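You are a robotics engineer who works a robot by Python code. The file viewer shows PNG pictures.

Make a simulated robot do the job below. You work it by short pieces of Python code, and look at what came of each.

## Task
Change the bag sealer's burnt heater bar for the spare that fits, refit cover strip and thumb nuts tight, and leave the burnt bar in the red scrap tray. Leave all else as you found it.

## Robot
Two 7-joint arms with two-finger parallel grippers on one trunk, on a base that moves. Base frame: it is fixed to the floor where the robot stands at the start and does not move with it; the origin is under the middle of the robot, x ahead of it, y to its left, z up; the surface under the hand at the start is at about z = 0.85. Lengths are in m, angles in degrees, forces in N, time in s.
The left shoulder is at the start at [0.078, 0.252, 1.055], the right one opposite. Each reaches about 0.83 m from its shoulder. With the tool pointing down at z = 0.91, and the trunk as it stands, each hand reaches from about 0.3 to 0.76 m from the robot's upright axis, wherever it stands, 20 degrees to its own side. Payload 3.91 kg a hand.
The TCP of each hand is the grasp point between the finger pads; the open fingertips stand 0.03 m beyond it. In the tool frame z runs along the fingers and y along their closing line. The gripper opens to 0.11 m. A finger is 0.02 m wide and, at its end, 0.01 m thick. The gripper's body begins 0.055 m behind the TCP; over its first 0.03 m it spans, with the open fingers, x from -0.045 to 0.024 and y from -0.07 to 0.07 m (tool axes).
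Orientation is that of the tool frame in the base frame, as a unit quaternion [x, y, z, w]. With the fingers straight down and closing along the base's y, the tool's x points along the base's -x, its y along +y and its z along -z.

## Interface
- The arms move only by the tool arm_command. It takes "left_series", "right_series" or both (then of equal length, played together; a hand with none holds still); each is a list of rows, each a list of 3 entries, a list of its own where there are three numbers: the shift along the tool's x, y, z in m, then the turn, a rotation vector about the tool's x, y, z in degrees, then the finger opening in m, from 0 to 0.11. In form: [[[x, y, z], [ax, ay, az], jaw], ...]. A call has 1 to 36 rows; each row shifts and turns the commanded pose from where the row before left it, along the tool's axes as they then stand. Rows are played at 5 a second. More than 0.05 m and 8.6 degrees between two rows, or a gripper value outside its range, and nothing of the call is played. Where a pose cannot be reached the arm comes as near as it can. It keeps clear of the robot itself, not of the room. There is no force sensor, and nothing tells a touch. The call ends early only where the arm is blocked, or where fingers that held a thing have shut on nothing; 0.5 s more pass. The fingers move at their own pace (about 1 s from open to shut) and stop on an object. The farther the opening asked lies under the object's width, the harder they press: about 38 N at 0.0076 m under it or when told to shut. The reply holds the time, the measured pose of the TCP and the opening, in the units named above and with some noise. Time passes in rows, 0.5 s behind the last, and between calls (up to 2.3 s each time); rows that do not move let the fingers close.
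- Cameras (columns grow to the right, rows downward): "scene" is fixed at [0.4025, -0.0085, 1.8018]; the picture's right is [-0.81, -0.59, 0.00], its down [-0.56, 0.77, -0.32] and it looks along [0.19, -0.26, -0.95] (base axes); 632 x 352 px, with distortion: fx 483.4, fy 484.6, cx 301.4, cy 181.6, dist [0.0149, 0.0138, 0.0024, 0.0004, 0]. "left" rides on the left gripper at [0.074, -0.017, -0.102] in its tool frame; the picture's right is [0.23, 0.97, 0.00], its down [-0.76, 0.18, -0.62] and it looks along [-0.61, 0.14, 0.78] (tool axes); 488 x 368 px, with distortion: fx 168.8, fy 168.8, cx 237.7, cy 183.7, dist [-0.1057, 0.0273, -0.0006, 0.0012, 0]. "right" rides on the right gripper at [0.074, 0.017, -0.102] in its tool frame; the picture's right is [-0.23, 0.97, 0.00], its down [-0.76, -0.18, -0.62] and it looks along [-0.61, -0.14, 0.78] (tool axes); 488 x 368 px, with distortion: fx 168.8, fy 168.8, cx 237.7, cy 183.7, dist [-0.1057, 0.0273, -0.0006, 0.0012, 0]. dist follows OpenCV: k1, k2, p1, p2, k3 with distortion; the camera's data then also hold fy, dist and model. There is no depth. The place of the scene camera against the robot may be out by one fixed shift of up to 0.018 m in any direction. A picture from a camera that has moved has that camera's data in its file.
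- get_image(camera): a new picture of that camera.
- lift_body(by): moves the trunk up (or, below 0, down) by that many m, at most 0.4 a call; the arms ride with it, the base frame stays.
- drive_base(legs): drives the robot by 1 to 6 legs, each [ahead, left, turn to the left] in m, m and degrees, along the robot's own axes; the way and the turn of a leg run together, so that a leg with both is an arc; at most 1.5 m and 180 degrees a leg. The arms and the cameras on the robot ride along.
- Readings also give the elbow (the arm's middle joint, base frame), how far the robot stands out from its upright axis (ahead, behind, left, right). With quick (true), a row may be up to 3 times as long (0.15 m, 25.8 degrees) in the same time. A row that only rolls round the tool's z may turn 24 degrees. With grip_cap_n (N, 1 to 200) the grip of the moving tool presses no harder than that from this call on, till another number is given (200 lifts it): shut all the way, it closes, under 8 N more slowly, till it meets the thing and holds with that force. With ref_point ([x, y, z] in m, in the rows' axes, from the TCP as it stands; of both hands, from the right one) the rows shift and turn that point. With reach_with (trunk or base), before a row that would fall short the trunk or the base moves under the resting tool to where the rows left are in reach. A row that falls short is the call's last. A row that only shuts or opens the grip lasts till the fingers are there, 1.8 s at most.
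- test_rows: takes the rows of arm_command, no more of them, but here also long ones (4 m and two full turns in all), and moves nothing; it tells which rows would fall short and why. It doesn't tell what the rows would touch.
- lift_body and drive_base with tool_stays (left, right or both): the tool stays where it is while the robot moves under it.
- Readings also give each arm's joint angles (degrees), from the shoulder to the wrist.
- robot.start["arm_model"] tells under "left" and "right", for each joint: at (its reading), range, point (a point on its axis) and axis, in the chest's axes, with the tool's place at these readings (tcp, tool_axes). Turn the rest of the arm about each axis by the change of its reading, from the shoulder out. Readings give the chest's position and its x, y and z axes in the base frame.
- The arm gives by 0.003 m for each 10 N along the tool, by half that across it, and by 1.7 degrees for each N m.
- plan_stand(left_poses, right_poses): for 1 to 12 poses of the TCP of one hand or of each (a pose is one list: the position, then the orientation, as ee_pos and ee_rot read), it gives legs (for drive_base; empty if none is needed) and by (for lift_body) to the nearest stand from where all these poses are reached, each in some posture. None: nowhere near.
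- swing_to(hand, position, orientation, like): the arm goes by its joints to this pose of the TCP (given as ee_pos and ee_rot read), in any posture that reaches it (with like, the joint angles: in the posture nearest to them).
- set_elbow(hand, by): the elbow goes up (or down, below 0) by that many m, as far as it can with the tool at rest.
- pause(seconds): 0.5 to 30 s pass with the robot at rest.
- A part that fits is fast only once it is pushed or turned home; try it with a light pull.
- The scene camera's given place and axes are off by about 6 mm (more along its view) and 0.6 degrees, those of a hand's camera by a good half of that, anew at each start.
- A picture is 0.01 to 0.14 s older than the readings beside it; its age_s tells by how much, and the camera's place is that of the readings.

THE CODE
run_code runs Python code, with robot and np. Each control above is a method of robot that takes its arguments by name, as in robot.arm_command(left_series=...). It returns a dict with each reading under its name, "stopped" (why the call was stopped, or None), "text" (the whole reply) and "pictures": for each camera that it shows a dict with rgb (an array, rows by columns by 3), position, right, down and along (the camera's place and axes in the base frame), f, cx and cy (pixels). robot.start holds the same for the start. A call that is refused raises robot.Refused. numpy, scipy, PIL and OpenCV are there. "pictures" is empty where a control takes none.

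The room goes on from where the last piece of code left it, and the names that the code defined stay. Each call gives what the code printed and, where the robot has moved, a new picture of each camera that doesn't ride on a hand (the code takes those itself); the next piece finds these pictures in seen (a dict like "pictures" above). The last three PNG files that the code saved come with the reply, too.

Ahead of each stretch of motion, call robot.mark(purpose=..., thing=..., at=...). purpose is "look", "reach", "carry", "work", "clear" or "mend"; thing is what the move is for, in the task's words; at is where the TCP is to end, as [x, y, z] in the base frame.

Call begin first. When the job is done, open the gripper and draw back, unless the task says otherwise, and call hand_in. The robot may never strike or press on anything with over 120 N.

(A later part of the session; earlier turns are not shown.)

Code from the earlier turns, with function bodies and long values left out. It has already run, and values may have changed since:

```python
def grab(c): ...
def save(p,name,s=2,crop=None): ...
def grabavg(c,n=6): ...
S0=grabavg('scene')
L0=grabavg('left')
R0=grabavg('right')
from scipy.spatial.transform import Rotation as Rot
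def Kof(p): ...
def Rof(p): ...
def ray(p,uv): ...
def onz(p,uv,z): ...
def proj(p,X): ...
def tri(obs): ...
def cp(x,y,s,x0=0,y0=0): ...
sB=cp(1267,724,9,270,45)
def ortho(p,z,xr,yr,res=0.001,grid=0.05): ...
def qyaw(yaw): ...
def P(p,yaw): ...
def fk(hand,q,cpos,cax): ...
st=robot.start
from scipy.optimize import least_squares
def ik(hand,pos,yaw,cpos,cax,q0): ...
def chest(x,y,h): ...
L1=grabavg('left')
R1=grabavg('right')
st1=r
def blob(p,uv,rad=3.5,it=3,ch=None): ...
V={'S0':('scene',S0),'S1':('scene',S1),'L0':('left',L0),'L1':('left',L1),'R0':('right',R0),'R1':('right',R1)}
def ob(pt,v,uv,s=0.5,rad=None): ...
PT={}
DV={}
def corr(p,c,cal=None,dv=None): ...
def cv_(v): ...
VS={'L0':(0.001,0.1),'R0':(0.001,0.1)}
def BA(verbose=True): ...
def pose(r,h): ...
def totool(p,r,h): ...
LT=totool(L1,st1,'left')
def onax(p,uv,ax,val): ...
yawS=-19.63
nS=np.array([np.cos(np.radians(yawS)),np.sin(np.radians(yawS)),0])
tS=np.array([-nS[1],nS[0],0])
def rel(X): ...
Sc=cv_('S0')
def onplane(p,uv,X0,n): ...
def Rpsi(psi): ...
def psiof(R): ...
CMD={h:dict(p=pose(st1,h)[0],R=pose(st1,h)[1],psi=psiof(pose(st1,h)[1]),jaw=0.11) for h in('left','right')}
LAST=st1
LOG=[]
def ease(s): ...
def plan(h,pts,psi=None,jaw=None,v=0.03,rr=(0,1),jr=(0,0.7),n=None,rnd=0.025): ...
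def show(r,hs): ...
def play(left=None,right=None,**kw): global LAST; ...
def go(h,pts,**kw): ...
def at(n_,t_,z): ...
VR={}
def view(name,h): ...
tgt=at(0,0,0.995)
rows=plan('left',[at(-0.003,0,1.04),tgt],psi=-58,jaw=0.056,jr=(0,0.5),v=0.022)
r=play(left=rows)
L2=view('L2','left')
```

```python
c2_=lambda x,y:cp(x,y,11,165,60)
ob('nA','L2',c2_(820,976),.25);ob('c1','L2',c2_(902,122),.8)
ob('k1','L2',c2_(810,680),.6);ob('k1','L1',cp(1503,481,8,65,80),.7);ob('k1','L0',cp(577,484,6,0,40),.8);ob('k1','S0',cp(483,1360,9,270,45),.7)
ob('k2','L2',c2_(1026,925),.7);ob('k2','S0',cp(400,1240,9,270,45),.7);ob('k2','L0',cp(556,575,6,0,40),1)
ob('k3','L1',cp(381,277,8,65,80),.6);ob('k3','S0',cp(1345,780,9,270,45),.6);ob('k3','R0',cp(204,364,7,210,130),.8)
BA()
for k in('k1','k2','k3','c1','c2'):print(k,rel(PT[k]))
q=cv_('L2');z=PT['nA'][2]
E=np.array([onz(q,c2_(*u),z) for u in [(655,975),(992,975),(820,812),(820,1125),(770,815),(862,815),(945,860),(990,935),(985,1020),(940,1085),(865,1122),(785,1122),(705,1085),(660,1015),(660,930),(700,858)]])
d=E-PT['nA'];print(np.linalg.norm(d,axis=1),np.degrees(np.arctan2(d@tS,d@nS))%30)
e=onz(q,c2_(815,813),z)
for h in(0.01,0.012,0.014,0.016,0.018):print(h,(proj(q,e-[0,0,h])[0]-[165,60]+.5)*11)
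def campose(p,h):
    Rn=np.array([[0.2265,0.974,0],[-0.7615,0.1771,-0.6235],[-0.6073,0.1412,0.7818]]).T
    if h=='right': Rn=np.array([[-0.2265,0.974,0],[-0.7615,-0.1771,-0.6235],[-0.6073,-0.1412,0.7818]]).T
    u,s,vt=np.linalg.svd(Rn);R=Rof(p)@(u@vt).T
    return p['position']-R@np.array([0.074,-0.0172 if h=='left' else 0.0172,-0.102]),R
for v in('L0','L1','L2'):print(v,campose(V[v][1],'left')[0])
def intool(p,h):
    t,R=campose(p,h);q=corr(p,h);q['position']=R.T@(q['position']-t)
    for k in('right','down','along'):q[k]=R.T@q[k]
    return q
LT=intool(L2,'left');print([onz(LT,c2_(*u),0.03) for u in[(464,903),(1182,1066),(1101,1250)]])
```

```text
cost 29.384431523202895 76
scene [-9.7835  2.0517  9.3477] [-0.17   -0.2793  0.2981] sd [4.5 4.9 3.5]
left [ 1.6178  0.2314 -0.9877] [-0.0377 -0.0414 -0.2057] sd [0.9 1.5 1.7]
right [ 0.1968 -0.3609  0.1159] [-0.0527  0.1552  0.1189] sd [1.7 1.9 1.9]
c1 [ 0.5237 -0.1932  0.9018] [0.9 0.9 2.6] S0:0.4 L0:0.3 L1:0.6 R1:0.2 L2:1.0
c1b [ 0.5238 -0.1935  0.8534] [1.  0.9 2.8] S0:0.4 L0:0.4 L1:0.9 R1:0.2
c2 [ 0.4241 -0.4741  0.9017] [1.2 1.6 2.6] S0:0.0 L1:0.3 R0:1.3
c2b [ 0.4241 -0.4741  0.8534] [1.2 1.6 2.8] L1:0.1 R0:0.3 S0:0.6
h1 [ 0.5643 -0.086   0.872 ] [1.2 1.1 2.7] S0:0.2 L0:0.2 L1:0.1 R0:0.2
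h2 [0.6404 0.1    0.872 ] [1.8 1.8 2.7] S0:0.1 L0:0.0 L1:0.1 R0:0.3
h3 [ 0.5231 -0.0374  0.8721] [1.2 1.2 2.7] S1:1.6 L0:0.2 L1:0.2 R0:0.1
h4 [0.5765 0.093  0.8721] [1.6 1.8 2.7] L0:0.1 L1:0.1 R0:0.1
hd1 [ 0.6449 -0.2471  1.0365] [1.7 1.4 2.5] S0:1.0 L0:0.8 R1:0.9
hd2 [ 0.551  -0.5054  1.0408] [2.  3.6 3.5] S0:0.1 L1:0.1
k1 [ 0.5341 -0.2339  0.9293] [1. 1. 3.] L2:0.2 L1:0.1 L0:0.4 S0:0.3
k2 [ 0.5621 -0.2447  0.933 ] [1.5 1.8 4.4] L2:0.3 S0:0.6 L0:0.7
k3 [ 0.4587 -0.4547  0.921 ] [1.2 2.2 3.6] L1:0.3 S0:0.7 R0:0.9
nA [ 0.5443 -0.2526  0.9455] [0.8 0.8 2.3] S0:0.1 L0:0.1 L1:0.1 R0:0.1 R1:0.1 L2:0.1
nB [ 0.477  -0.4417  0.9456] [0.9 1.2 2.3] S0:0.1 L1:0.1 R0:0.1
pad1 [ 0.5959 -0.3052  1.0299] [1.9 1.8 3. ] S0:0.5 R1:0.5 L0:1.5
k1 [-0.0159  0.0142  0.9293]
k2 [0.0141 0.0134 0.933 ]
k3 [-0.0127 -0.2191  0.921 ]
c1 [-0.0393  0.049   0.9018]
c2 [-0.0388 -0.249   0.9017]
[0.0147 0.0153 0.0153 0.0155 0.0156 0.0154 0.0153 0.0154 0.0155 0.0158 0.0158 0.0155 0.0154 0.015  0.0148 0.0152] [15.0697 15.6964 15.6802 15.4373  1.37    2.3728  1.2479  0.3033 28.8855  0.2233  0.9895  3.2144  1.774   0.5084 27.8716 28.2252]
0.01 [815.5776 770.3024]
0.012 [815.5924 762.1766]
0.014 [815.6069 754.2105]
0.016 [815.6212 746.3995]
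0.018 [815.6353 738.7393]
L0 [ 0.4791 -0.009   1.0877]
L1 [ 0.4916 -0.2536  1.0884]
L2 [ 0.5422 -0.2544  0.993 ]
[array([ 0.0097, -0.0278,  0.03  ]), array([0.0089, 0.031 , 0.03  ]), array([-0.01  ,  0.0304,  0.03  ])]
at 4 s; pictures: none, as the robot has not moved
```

```python
c=CMD['left']
rows=plan('left',[c['p']+[0.0008,0.0008,-0.029]],psi=-44,n=4)+[[[0,0,0],[0,0,0],0.02]]
play(left=rows)
L3=view('L3','left');save(L3,'l.png',9,(160,50,320,210));print(campose(L3,'left')[0])
```

```text
t 5.7 left pos [ 0.5441 -0.254   0.9647] rel [ 0.0003 -0.0014  0.9647] psi -44.13 err mm [-1.6 -1.2 -1.3] rot [-0.04  0.16 -0.13] gap 0.0291 q [132.7, 11.6, -86.7, 82.4, -80.8, 96.4, -151.1] STOP: None
L3 cam in tool [ 0.0721 -0.0167 -0.1008] vs cmd [ 0.0717 -0.0183 -0.0996]
[ 0.5455 -0.2556  0.9636]
at 6 s; pictures: scene, l.png
```

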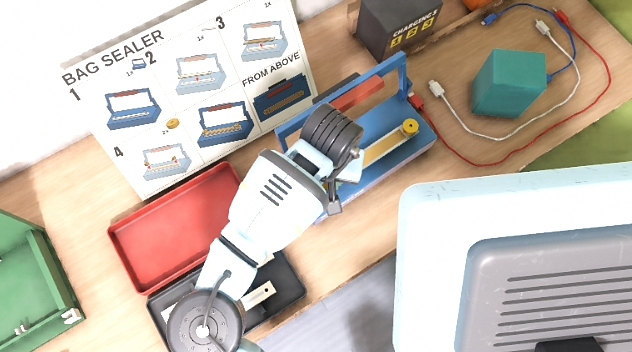

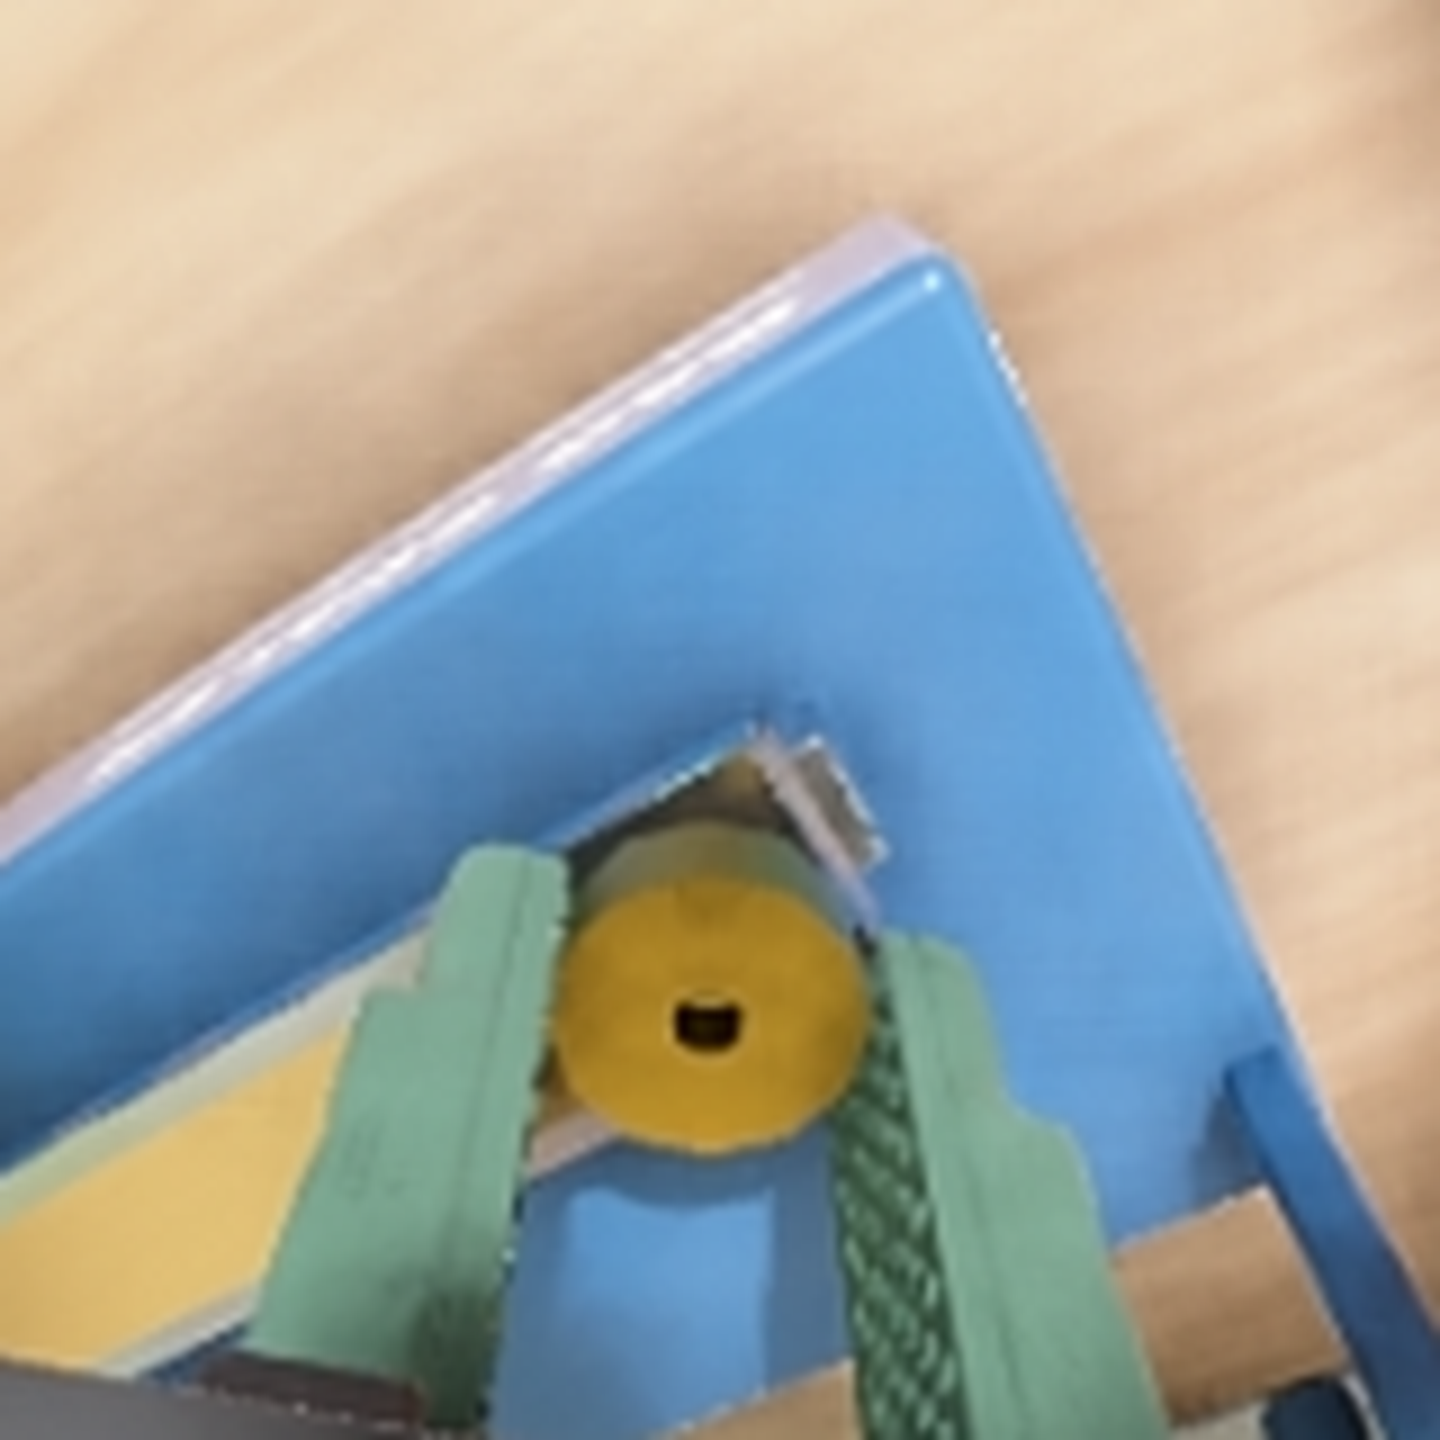

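```python
RN={}
for h,sg in(('left',1),('right',-1)):
    M=np.array([[0.2265*sg,0.974,0],[-0.7615,0.1771*sg,-0.6235],[-0.6073,0.1412*sg,0.7818]]).T;u,s,vt=np.linalg.svd(M);RN[h]=u@vt
PN={'left':np.array([0.074,-0.0172,-0.102]),'right':np.array([0.074,0.0172,-0.102])}
def setpose(p,h,t,R):
    q=dict(p);q['position']=t+R@PN[h];q['right'],q['down'],q['along']=(R@RN[h]).T;return q
def fkr(r,h): return fk(h,r[h+'_joint angles'],np.array(r['chest position']),r['chest axes'])
RAW={v:V[v][1] for v in V}
def fuse(v,r):
    h=V[v][0];p=RAW[v];t1,R1_=campose(p,h);t2,R2=pose(r,h);t3=fkr(r,h)[0]
    R=Rot.from_matrix([R1_,R2]).mean().as_matrix();V[v]=(h,setpose(p,h,(t1+t2+t3)/3,R));VS[v]=(0.0006,0.06)
    return (t1+t2+t3)/3,t1,t2,t3
for v,r_ in dict(L0=st,R0=st,L1=st1,R1=st1,L2=VR['L2'][0],L3=VR['L3'][0]).items(): print(v,*fuse(v,r_))
def view(name,h):
    p=grabavg(h,4);V[name]=(h,p);RAW[name]=p;VR[name]=(LAST,dict(CMD[h]));f=fuse(name,LAST)
    print(name,'fused',f[0],'rel',rel(f[0]),'minus cmd (cam,read,fk)',[((x-CMD[h]['p'])*1000).round(1) for x in f[1:]]);return V[name][1]
c3_=lambda x,y:cp(x,y,9,160,50)
ob('nA','L3',c3_(707,1020),.25);ob('k1','L3',c3_(752,735),.7);ob('c1','L3',c3_(945,240),.8)
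BA()
LT=intool(V['L3'][1],'left');print([onz(LT,c3_(*u),0.03) for u in[(568,853),(885,928)]])
for z in(0.017,0.019,0.021,0.023):
    a,b,c0=[onz(LT,c3_(*u),z) for u in[(550,1015),(868,1015),(707,1020)]];print(z,c0,np.linalg.norm(a-b))
```

```text
L0 [ 0.4786 -0.0079  1.0889] [ 0.4791 -0.009   1.0877] [ 0.4789 -0.0074  1.0893] [ 0.4778 -0.0072  1.0896]
R0 [ 0.2722 -0.4177  1.1632] [ 0.2725 -0.4179  1.1623] [ 0.2723 -0.4182  1.1632] [ 0.2718 -0.417   1.164 ]
L1 [ 0.4922 -0.2522  1.0893] [ 0.4916 -0.2536  1.0884] [ 0.4918 -0.252   1.0902] [ 0.4932 -0.2511  1.0894]
R1 [ 0.1521 -0.5602  1.1631] [ 0.1517 -0.5602  1.1616] [ 0.1509 -0.561   1.1641] [ 0.1536 -0.5595  1.1637]
L2 [ 0.5429 -0.2532  0.9932] [ 0.5422 -0.2544  0.993 ] [ 0.5425 -0.2526  0.9932] [ 0.5441 -0.2525  0.9935]
L3 [ 0.5451 -0.2543  0.9643] [ 0.5455 -0.2556  0.9636] [ 0.5441 -0.254   0.9647] [ 0.5459 -0.2532  0.9645]
cost 30.133916429624634 82
scene [-10.3875   2.3205   8.4661] [-0.1688 -0.2905  0.2017] sd [4.4 4.9 3.3]
left [ 1.0691  0.4078 -0.749 ] [-0.0354 -0.022  -0.3059] sd [1.  1.5 1.7]
right [ 0.7524 -0.2742  0.1581] [-0.0758  0.1934  0.0275] sd [1.6 1.8 1.9]
c1 [ 0.5239 -0.1923  0.9029] [1.  0.9 2.5] S0:0.4 L0:0.3 L1:0.7 R1:0.1 L2:0.6 L3:0.7
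c1b [ 0.524  -0.1926  0.8545] [1.1 1.  2.7] S0:0.5 L0:0.4 L1:1.0 R1:0.2
c2 [ 0.4249 -0.4734  0.9028] [1.2 1.7 2.5] S0:0.0 L1:0.3 R0:1.3
c2b [ 0.4248 -0.4734  0.8545] [1.2 1.7 2.7] L1:0.1 R0:0.3 S0:0.6
h1 [ 0.5644 -0.0851  0.8729] [1.4 1.1 2.6] S0:0.2 L0:0.2 L1:0.1 R0:0.2
h2 [0.6401 0.1009 0.8729] [1.9 1.7 2.6] S0:0.1 L0:0.0 L1:0.1 R0:0.3
h3 [ 0.5231 -0.0366  0.8729] [1.3 1.1 2.6] S1:1.6 L0:0.1 L1:0.2 R0:0.1
h4 [0.5762 0.0938 0.8729] [1.7 1.6 2.6] L0:0.1 L1:0.1 R0:0.1
hd1 [ 0.6452 -0.246   1.0376] [1.9 1.5 2.5] S0:1.0 L0:0.7 R1:0.9
hd2 [ 0.5518 -0.5044  1.0419] [2.1 3.6 3.5] S0:0.2 L1:0.1
k1 [ 0.5344 -0.233   0.9304] [1.1 1.1 3. ] L2:0.2 L1:0.1 L0:0.4 S0:0.3 L3:0.0
k2 [ 0.5623 -0.2438  0.934 ] [1.6 1.8 4.3] L2:0.3 S0:0.6 L0:0.7
k3 [ 0.4594 -0.454   0.922 ] [1.3 2.2 3.6] L1:0.3 S0:0.7 R0:0.9
nA [ 0.5446 -0.2517  0.9466] [1.  0.9 2.2] S0:0.1 L0:0.1 L1:0.1 R0:0.1 R1:0.1 L2:0.0 L3:0.1
nB [ 0.4777 -0.4409  0.9466] [1.1 1.3 2.3] S0:0.1 L1:0.1 R0:0.1
pad1 [ 0.5963 -0.3042  1.0311] [2.  1.9 2.9] S0:0.5 R1:0.5 L0:1.6
[array([ 0.0099, -0.0146,  0.03  ]), array([0.0093, 0.017 , 0.03  ])]
0.017 [0.0027 0.0007 0.017 ] 0.029225000111581936
0.019 [0.0015 0.001  0.019 ] 0.029712734594997965
0.021 [0.0003 0.0012 0.021 ] 0.030200469078414005
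0.023 [-0.0009  0.0015  0.023 ] 0.030688203561830045
at 6 s; pictures: none, as the robot has not moved
```

```python
from scipy.ndimage import map_coordinates
def samp(p,uv):
    return np.stack([map_coordinates(p['rgb'][...,c].astype(float),[uv[:,1],uv[:,0]],order=3) for c in range(3)],1)
def nutfit(q,X0,R0_=0.0152,w=0.002,ex=None,ey=None):
    X=np.array(X0,float);ex=np.array([1.,0,0]) if ex is None else ex;ey=np.array([0,1.,0]) if ey is None else ey
    th=np.radians(np.arange(0,360,4));rs=np.linspace(R0_-w-0.0003,R0_+w-0.0003,31)
    dirs=np.cos(th)[:,None]*ex+np.sin(th)[:,None]*ey
    Pts=X+dirs[:,None,:]*rs[None,:,None];I=samp(q,proj(q,Pts.reshape(-1,3))).reshape(len(th),len(rs),3)
    g=np.linalg.norm(np.diff(I,axis=1),axis=2);rm=(rs[1:]+rs[:-1])/2
    gw=np.clip(g-0.6*g.max(1,keepdims=True),0,None);re=(gw*rm).sum(1)/gw.sum(1);wt=np.clip(g.max(1)/np.median(g.max(1)),0,1)
    E=np.stack([re*np.cos(th),re*np.sin(th)],1)
    def f(x):
        d=E-x[:2];a=(np.arctan2(d[:,1],d[:,0])-x[3]+np.pi/12)%(np.pi/6)-np.pi/12
        return (np.linalg.norm(d,axis=1)*np.cos(a)-x[2])*wt*1000
    b=min([least_squares(f,[0,0,R0_*0.966,a0],loss='cauchy',f_scale=0.15,x_scale=[.001,.001,.001,.1]) for a0 in np.radians([0,7,15,22])],key=lambda r:r.cost)
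    return X+b.x[0]*ex+b.x[1]*ey,round(b.x[2]*2000,2),round(np.degrees(b.x[3])%30,1),round(float(np.median(abs(b.fun))),2)
for v,n in [('S0','nA'),('S0','nB'),('L1','nA'),('L1','nB'),('L2','nA'),('L3','nA')]:
    print(v,n,nutfit(cv_(v),PT[n],ex=nS,ey=tS,w=0.003 if v in('S0','L1') else 0.002),DV.get(v,np.zeros(6))[:3]*1000)
for z in (0.018,0.02,0.022):print(nutfit(LT,onz(LT,c3_(707,1020),z)))
```

```text
S0 nA (array([ 0.545 , -0.2515,  0.9466]), np.float64(29.56), np.float64(21.1), 0.15) [0. 0. 0.]
S0 nB (array([ 0.4779, -0.4407,  0.9466]), np.float64(29.6), np.float64(12.9), 0.11) [0. 0. 0.]
L1 nA (array([ 0.5445, -0.2514,  0.9466]), np.float64(29.32), np.float64(13.5), 0.09) [ 0.0795 -0.2047 -0.2974]
L1 nB (array([ 0.4777, -0.4406,  0.9466]), np.float64(29.54), np.float64(11.9), 0.13) [ 0.0795 -0.2047 -0.2974]
L2 nA (array([ 0.5446, -0.2515,  0.9466]), np.float64(29.29), np.float64(15.1), 0.08) [0.0456 0.1281 0.1383]
L3 nA (array([ 0.5449, -0.2519,  0.9466]), np.float64(29.41), np.float64(14.9), 0.11) [ 0.0086 -0.1527  0.2103]
(array([0.0019, 0.001 , 0.018 ]), np.float64(29.59), np.float64(1.3), 0.11)
(array([0.0007, 0.0013, 0.02  ]), np.float64(30.11), np.float64(0.6), 0.1)
(array([-0.0005,  0.0015,  0.022 ]), np.float64(30.61), np.float64(0.5), 0.1)
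at 6 s; pictures: none, as the robot has not moved
```

```python
def turn(h,deg,ref=None,jaw=None,step=22,dz=0,**kw):
    """deg>0: anticlockwise seen from above"""
    global LAST
    c=CMD[h];n=int(np.ceil(abs(deg)/step));j=c['jaw'] if jaw is None else jaw
    rows=[[[0,0,-dz/n],[0,0,-deg/n],j] for _ in range(n)]
    if ref is not None: kw['ref_point']=list(map(float,ref))
    r=robot.arm_command(**{h+'_series':rows},**kw)
    rf=np.zeros(3) if ref is None else np.array(ref);X=c['p']+c['R']@rf+c['R']@[0,0,-dz]
    c['R']=c['R']@Rot.from_rotvec([0,0,-deg],degrees=True).as_matrix();c['p']=X-c['R']@rf;c['psi']+=deg;c['jaw']=j
    LAST=r;LOG.append(r);show(r,[h]);return r
GA=dict(CMD['left'])
robot.mark(purpose='work',thing='left thumb nut (unscrew)',at=CMD['left']['p'].tolist())
try:
    turn('left',110,ref=[0.0012,0,0])
    L4=view('L4','left');save(L4,'l.png',9,(160,70,320,230));save(L4,'r.png',3)
except robot.Refused as e: print(e)
```

```text
t 7.2 left pos [ 0.5449 -0.2495  0.9641] rel [-0.0005  0.0021  0.9641] psi 65.94 err mm [-1.1  1.3 -1.9] rot [-0.11 -0.05 -0.06] gap 0.0291 q [138.3, 12.2, -94.2, 83.1, -74.7, 90.9, -42.2] STOP: None
L4 fused [ 0.5451 -0.25    0.9643] rel [-0.0001  0.0018  0.9643] minus cmd (cam,read,fk) [array([-0.7,  0.6, -2.4]), array([-1.1,  1.3, -1.9]), array([-0.8,  0.6, -0.8])]
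at 7 s; pictures: scene, l.png, r.png
```

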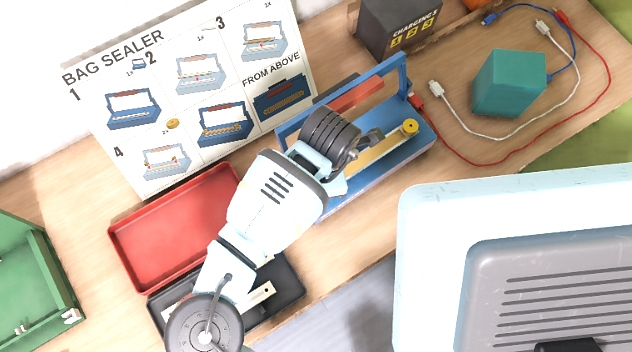

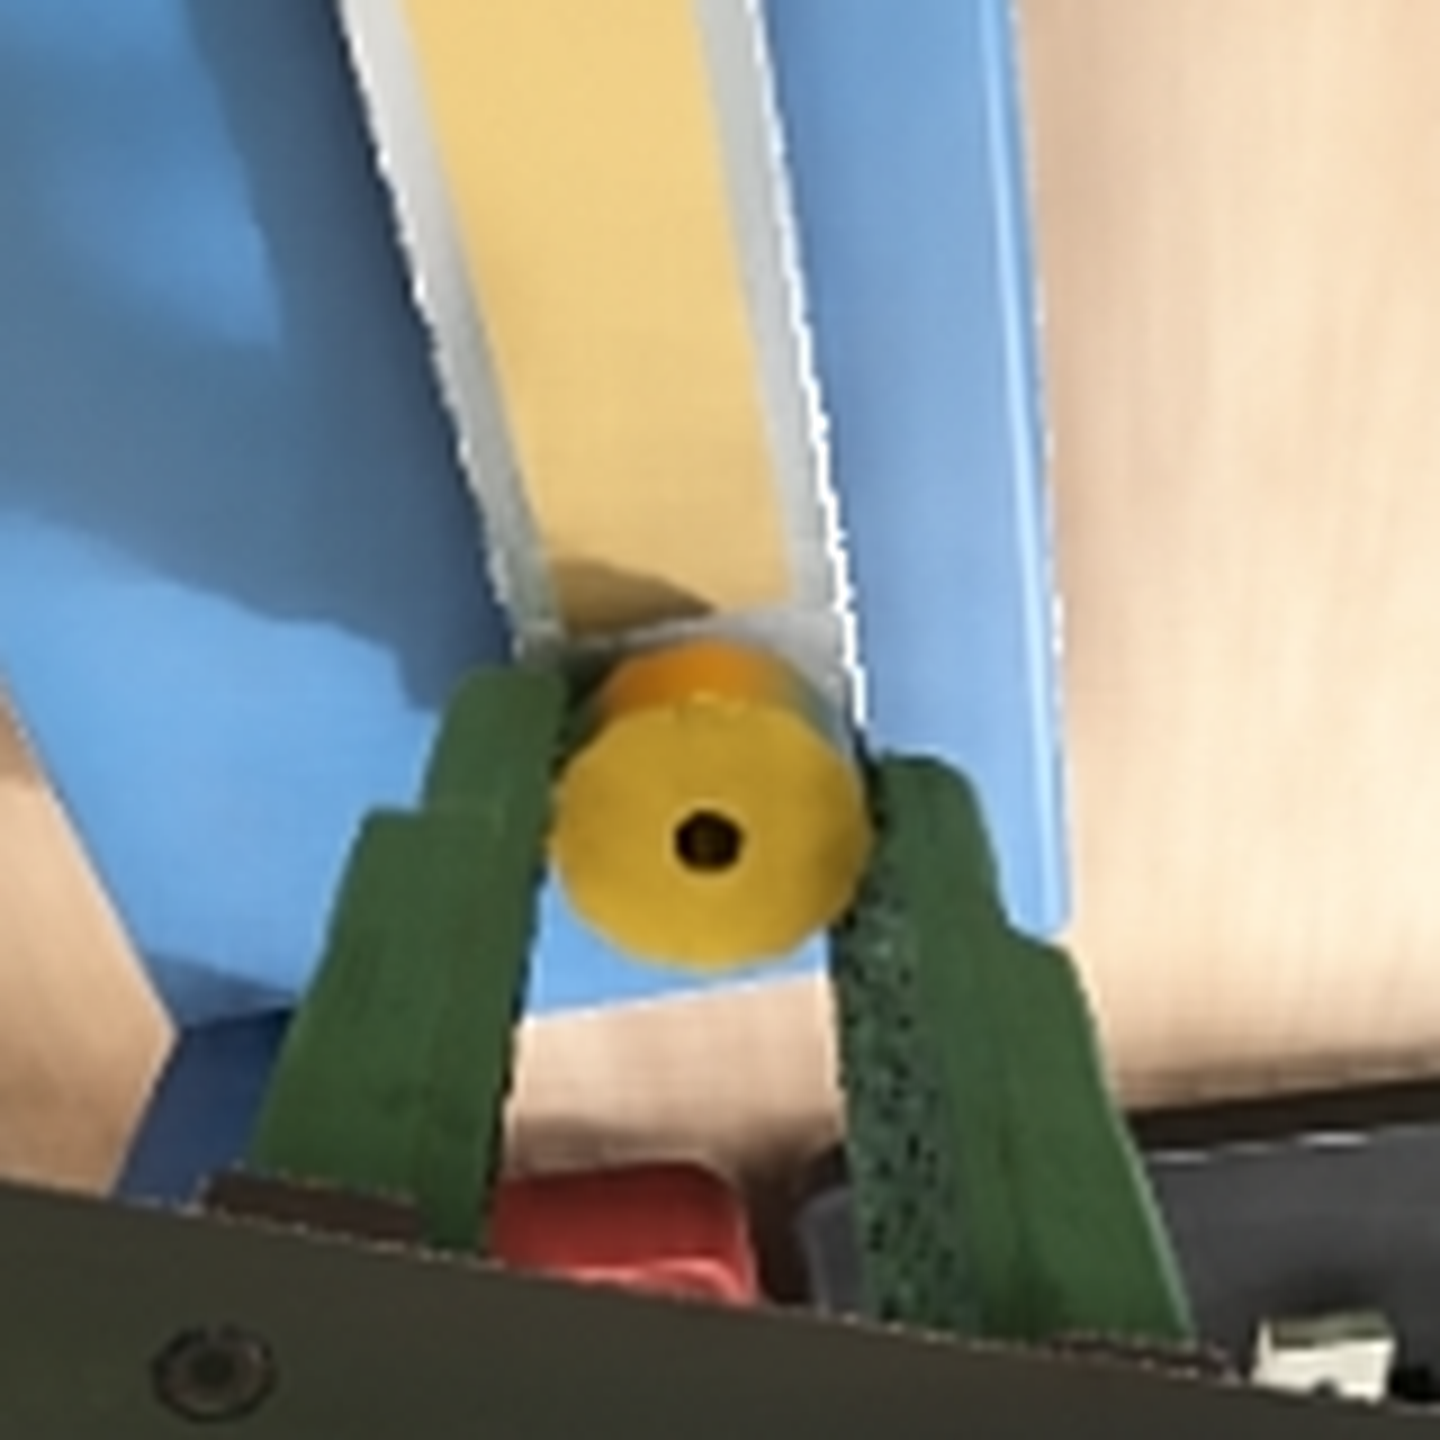

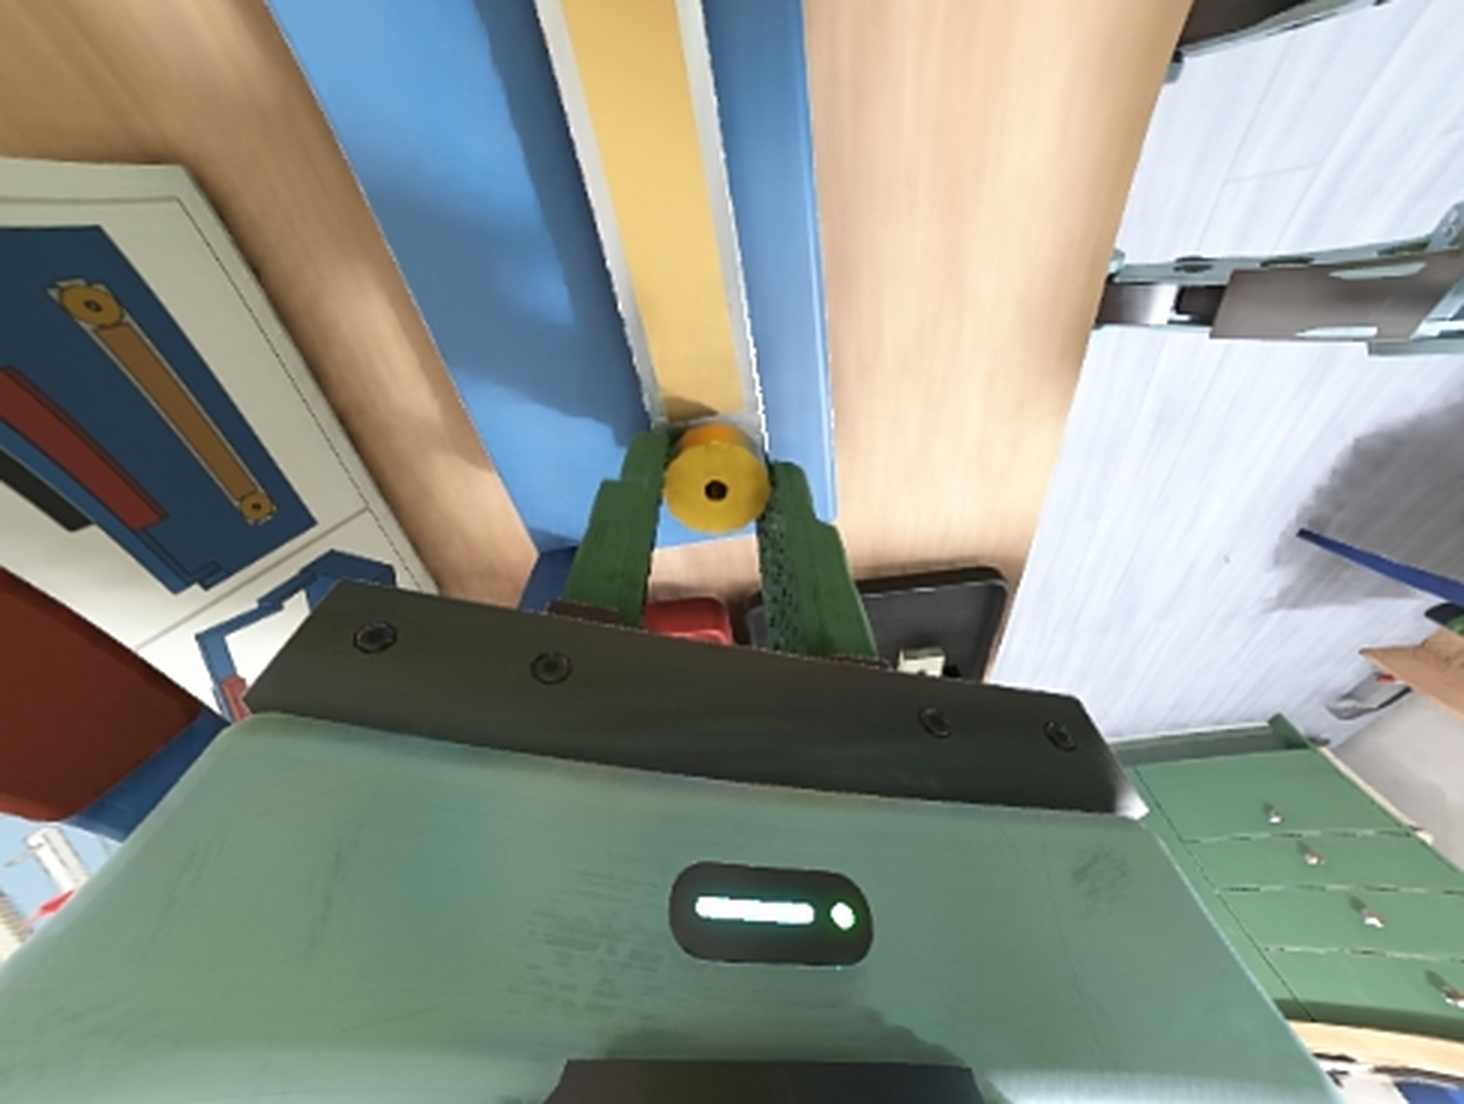

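```python
S2=grabavg('scene',4);print(blob(S2,sB,3),blob(S0,sB,3))
ob('nA','L4',cp(708,841,9,160,70),.5);ob('c1','L4',cp(1075,935,9,160,70),1.2)
ob('pad1','L4',cp(197,712,3),1);ob('pad2','L4',cp(62,815,3),1);ob('pad2','S0',cp(440,697,9,270,45),1)
BA();print(rel(PT['pad1']),rel(PT['pad2']))
R2=grabavg('right',3);save(R2,'r.png',8,(330,130,488,310));save(S2,'s.png',9,(280,70,430,220))
```

```text
(np.float64(410.3462537727751), np.float64(125.03708080633646)) (np.float64(410.35210383941586), np.float64(125.03919789724672))
cost 32.71798773740738 89
scene [-9.8925  2.0553 10.0679] [-0.1934 -0.2611  0.2143] sd [4.4 4.8 3. ]
left [ 0.2208  0.5411 -0.8843] [ 0.0455 -0.0115 -0.2582] sd [0.6 1.4 1.6]
right [ 0.9153 -0.5232  0.0988] [-0.0819  0.1943  0.0407] sd [1.6 1.8 1.9]
c1 [ 0.523  -0.1926  0.9037] [0.6 0.6 2.4] S0:0.4 L0:0.3 L1:0.7 R1:0.1 L2:0.6 L3:0.6 L4:0.5
c1b [ 0.5231 -0.1929  0.8554] [0.7 0.7 2.6] S0:0.5 L0:0.4 L1:1.0 R1:0.2
c2 [ 0.4241 -0.4729  0.9037] [1.  1.4 2.4] S0:0.0 L1:0.4 R0:1.3
c2b [ 0.4241 -0.473   0.8554] [1.  1.4 2.6] L1:0.2 R0:0.3 S0:0.6
h1 [ 0.5634 -0.0858  0.8738] [0.9 0.8 2.4] S0:0.2 L0:0.2 L1:0.1 R0:0.2
h2 [0.639  0.0997 0.8738] [1.4 1.3 2.4] S0:0.1 L0:0.0 L1:0.1 R0:0.2
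h3 [ 0.5223 -0.0374  0.8739] [0.9 0.8 2.4] S1:1.6 L0:0.2 L1:0.2 R0:0.1
h4 [0.5754 0.0927 0.8739] [1.3 1.3 2.4] L0:0.1 L1:0.1 R0:0.1
hd1 [ 0.6441 -0.2462  1.038 ] [1.5 1.2 2.4] S0:1.0 L0:0.7 R1:1.0
hd2 [ 0.5509 -0.5041  1.042 ] [1.9 3.5 3.5] S0:0.2 L1:0.1
k1 [ 0.5336 -0.2333  0.9309] [0.7 0.8 2.9] L2:0.2 L1:0.1 L0:0.4 S0:0.3 L3:0.0
k2 [ 0.5614 -0.244   0.9346] [1.4 1.7 4.3] L2:0.3 S0:0.6 L0:0.7
k3 [ 0.4586 -0.4537  0.9226] [1.1 2.  3.5] L1:0.3 S0:0.7 R0:0.9
nA [ 0.5437 -0.2519  0.9472] [0.5 0.5 2.1] S0:0.1 L0:0.1 L1:0.0 R0:0.1 R1:0.1 L2:0.1 L3:0.1 L4:0.1
nB [ 0.4769 -0.4406  0.9472] [0.8 1.  2.2] S0:0.1 L1:0.1 R0:0.1
pad1 [ 0.595  -0.3031  1.0326] [1.6 0.8 2.2] S0:0.2 R1:1.4 L0:1.7 L4:0.2
pad2 [ 0.5985 -0.3049  1.0457] [2.  0.8 2.1] L4:0.1 S0:0.6
[ 0.0655 -0.031   1.0326] [ 0.0694 -0.0316  1.0457]
at 7 s; pictures: r.png, s.png
```

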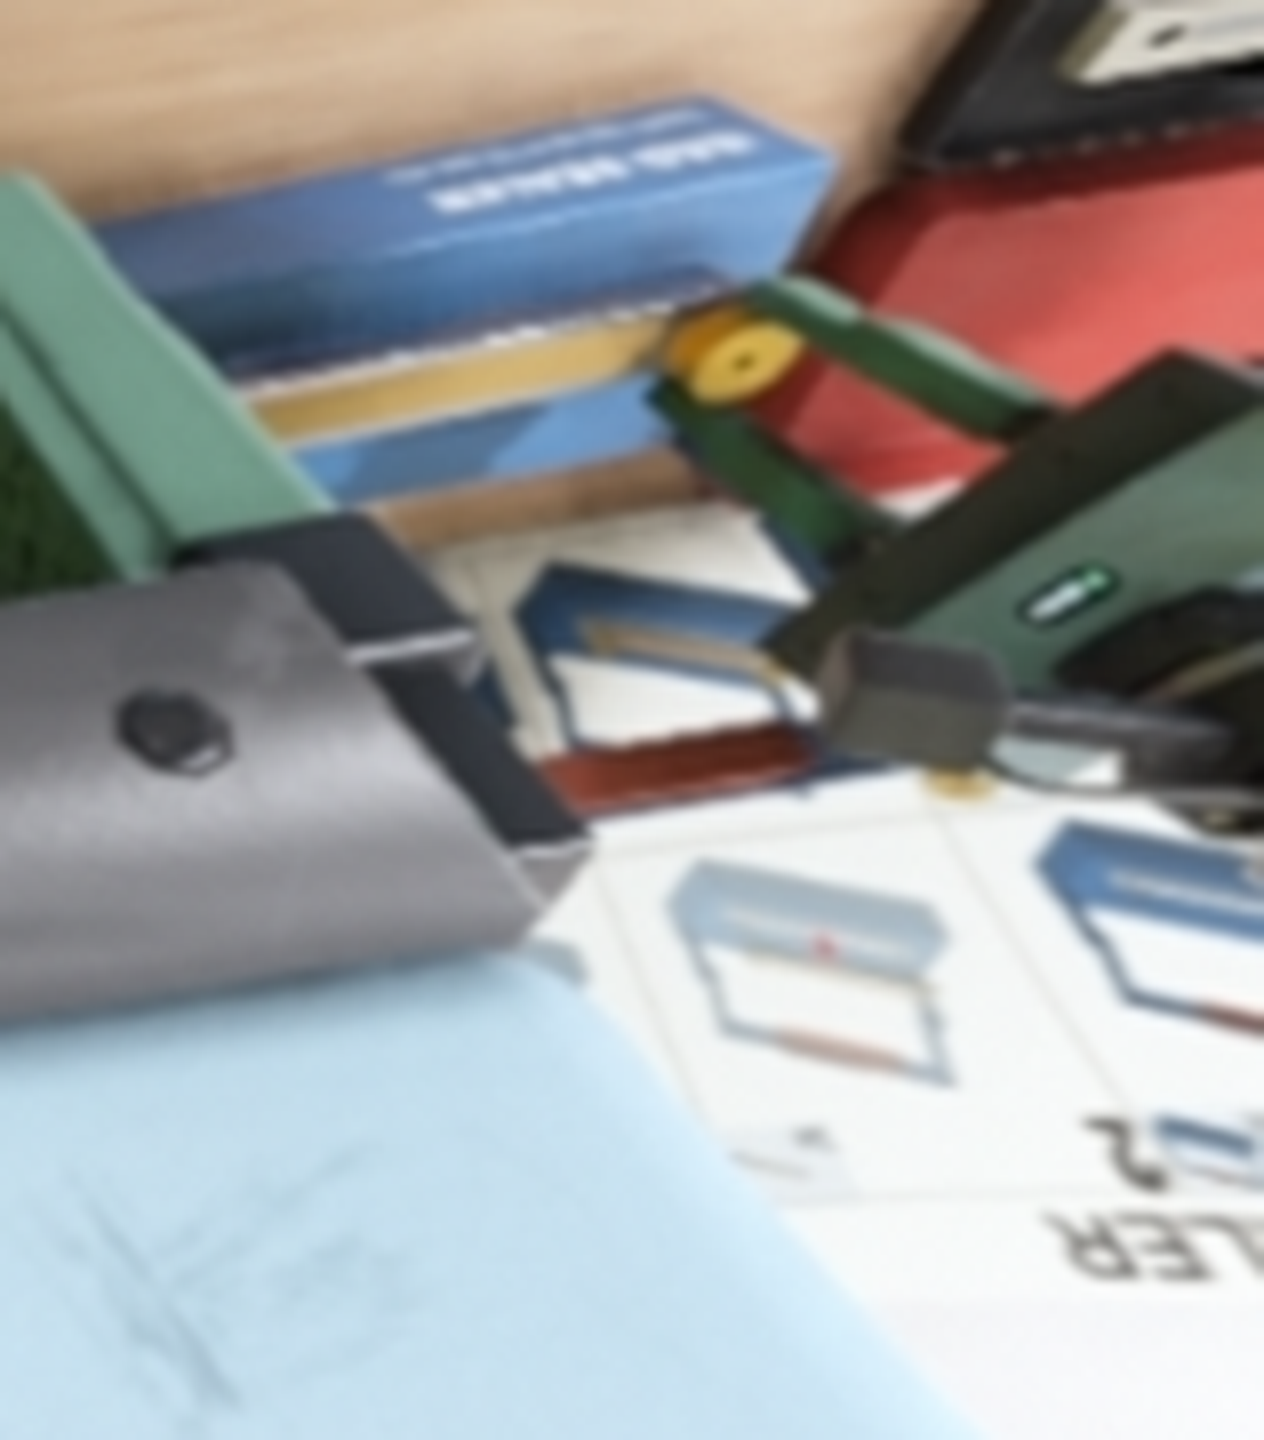

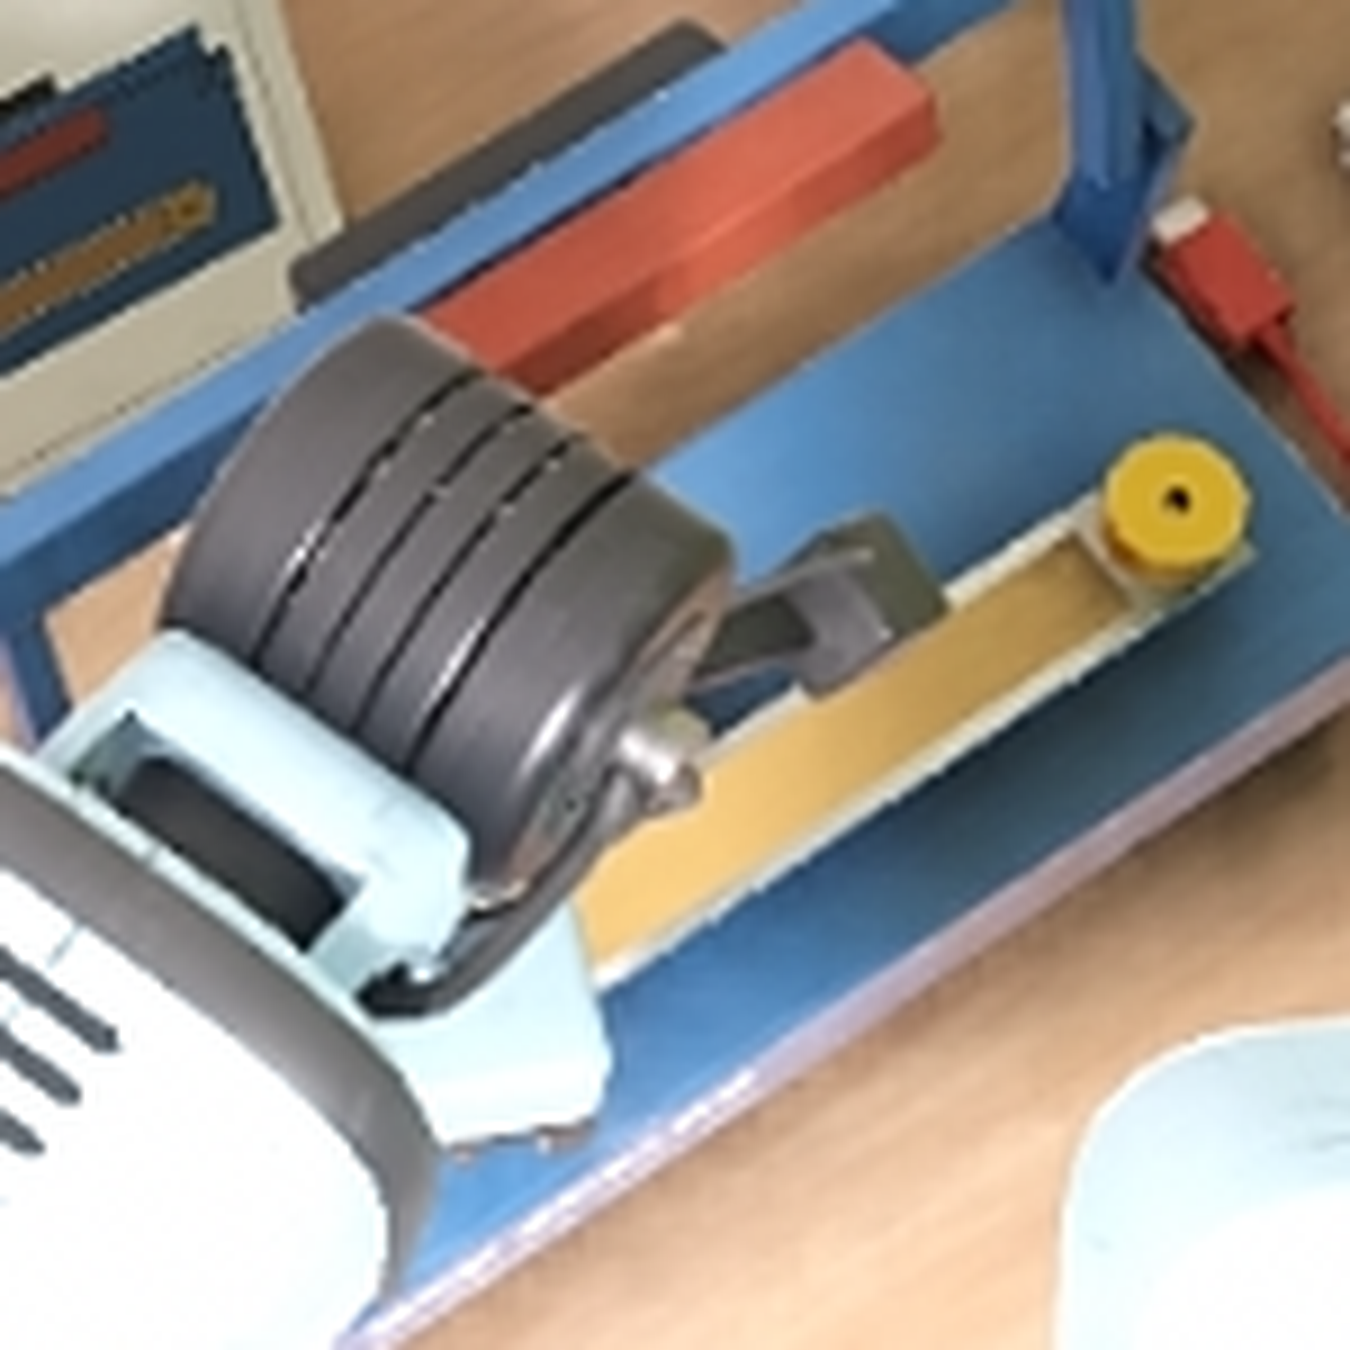

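```python
q=corr(R2,'right');Lc=cv_('L4')['position'];print(Lc,(proj(q,Lc)[0]-[330,130]+.5)*8,onplane(q,cp(820,690,8,330,130),Lc,(Lc-q['position'])*[1,1,0]))
def screw(h,deg,ref,shift=(0,0,0),dz=0,step=22,**kw):
    """turn about ref (tool axes); first row also shifts by shift (base axes)"""
    global LAST
    c=CMD[h];j=c['jaw'];sg=np.sign(deg);rows=[];rest=deg
    if np.any(shift): rows=[[(c['R'].T@np.array(shift)).tolist(),[0,0,-8.0*sg],j]];rest=deg-8*sg
    n=int(np.ceil(abs(rest)/step));rows+=[[[0,0,-dz/n],[0,0,-rest/n],j] for _ in range(n)]
    r=robot.arm_command(**{h+'_series':rows},ref_point=list(map(float,ref)),**kw)
    rf=np.array(ref);X=c['p']+c['R']@rf+c['R']@[0,0,-dz]+np.array(shift)
    c['R']=c['R']@Rot.from_rotvec([0,0,-deg],degrees=True).as_matrix();c['p']=X-c['R']@rf;c['psi']+=deg
    LAST=r;LOG.append(r);show(r,[h]);return r
refA=np.array([0.0025,0,0]);cA=GA['p']+GA['R']@refA;c=CMD['left'];sh=cA-(c['p']+c['R']@refA);print(cA,sh)
try: screw('left',204,refA,shift=sh+[0,0,0.0005],dz=0.002)
except robot.Refused as e:
    print(e);screw('left',204,refA,shift=sh+[0,0,0.002])
L5=view('L5','left');save(L5,'l.png',9,(160,70,320,230));save(L5,'s.png',3)
R3=grabavg('right',3);save(R3,'r.png',8,(330,130,488,310))
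```

```text
[ 0.5064 -0.3153  1.0673] [882.4511 656.2073] [ 0.5125 -0.3278  1.068 ]
[ 0.5446 -0.2505  0.966 ] [0.0003 0.0021 0.    ]
t 9.6 left pos [ 0.5432 -0.2537  0.9659] rel [ 0.0001 -0.0019  0.9659] psi -90.07 err mm [-0.6 -0.8 -2.6] rot [-0.29  0.21 -0.07] gap 0.0291 q [152.4, 8.1, -114.3, 82.9, -57.2, 76.4, 155.7] STOP: None
L5 fused [ 0.5433 -0.254   0.9654] rel [ 0.0003 -0.0022  0.9654] minus cmd (cam,read,fk) [array([-0.1, -1.5, -3.8]), array([-0.6, -0.8, -2.6]), array([-0.8, -1.1, -2.8])]
at 10 s; pictures: scene, l.png, s.png, r.png
```

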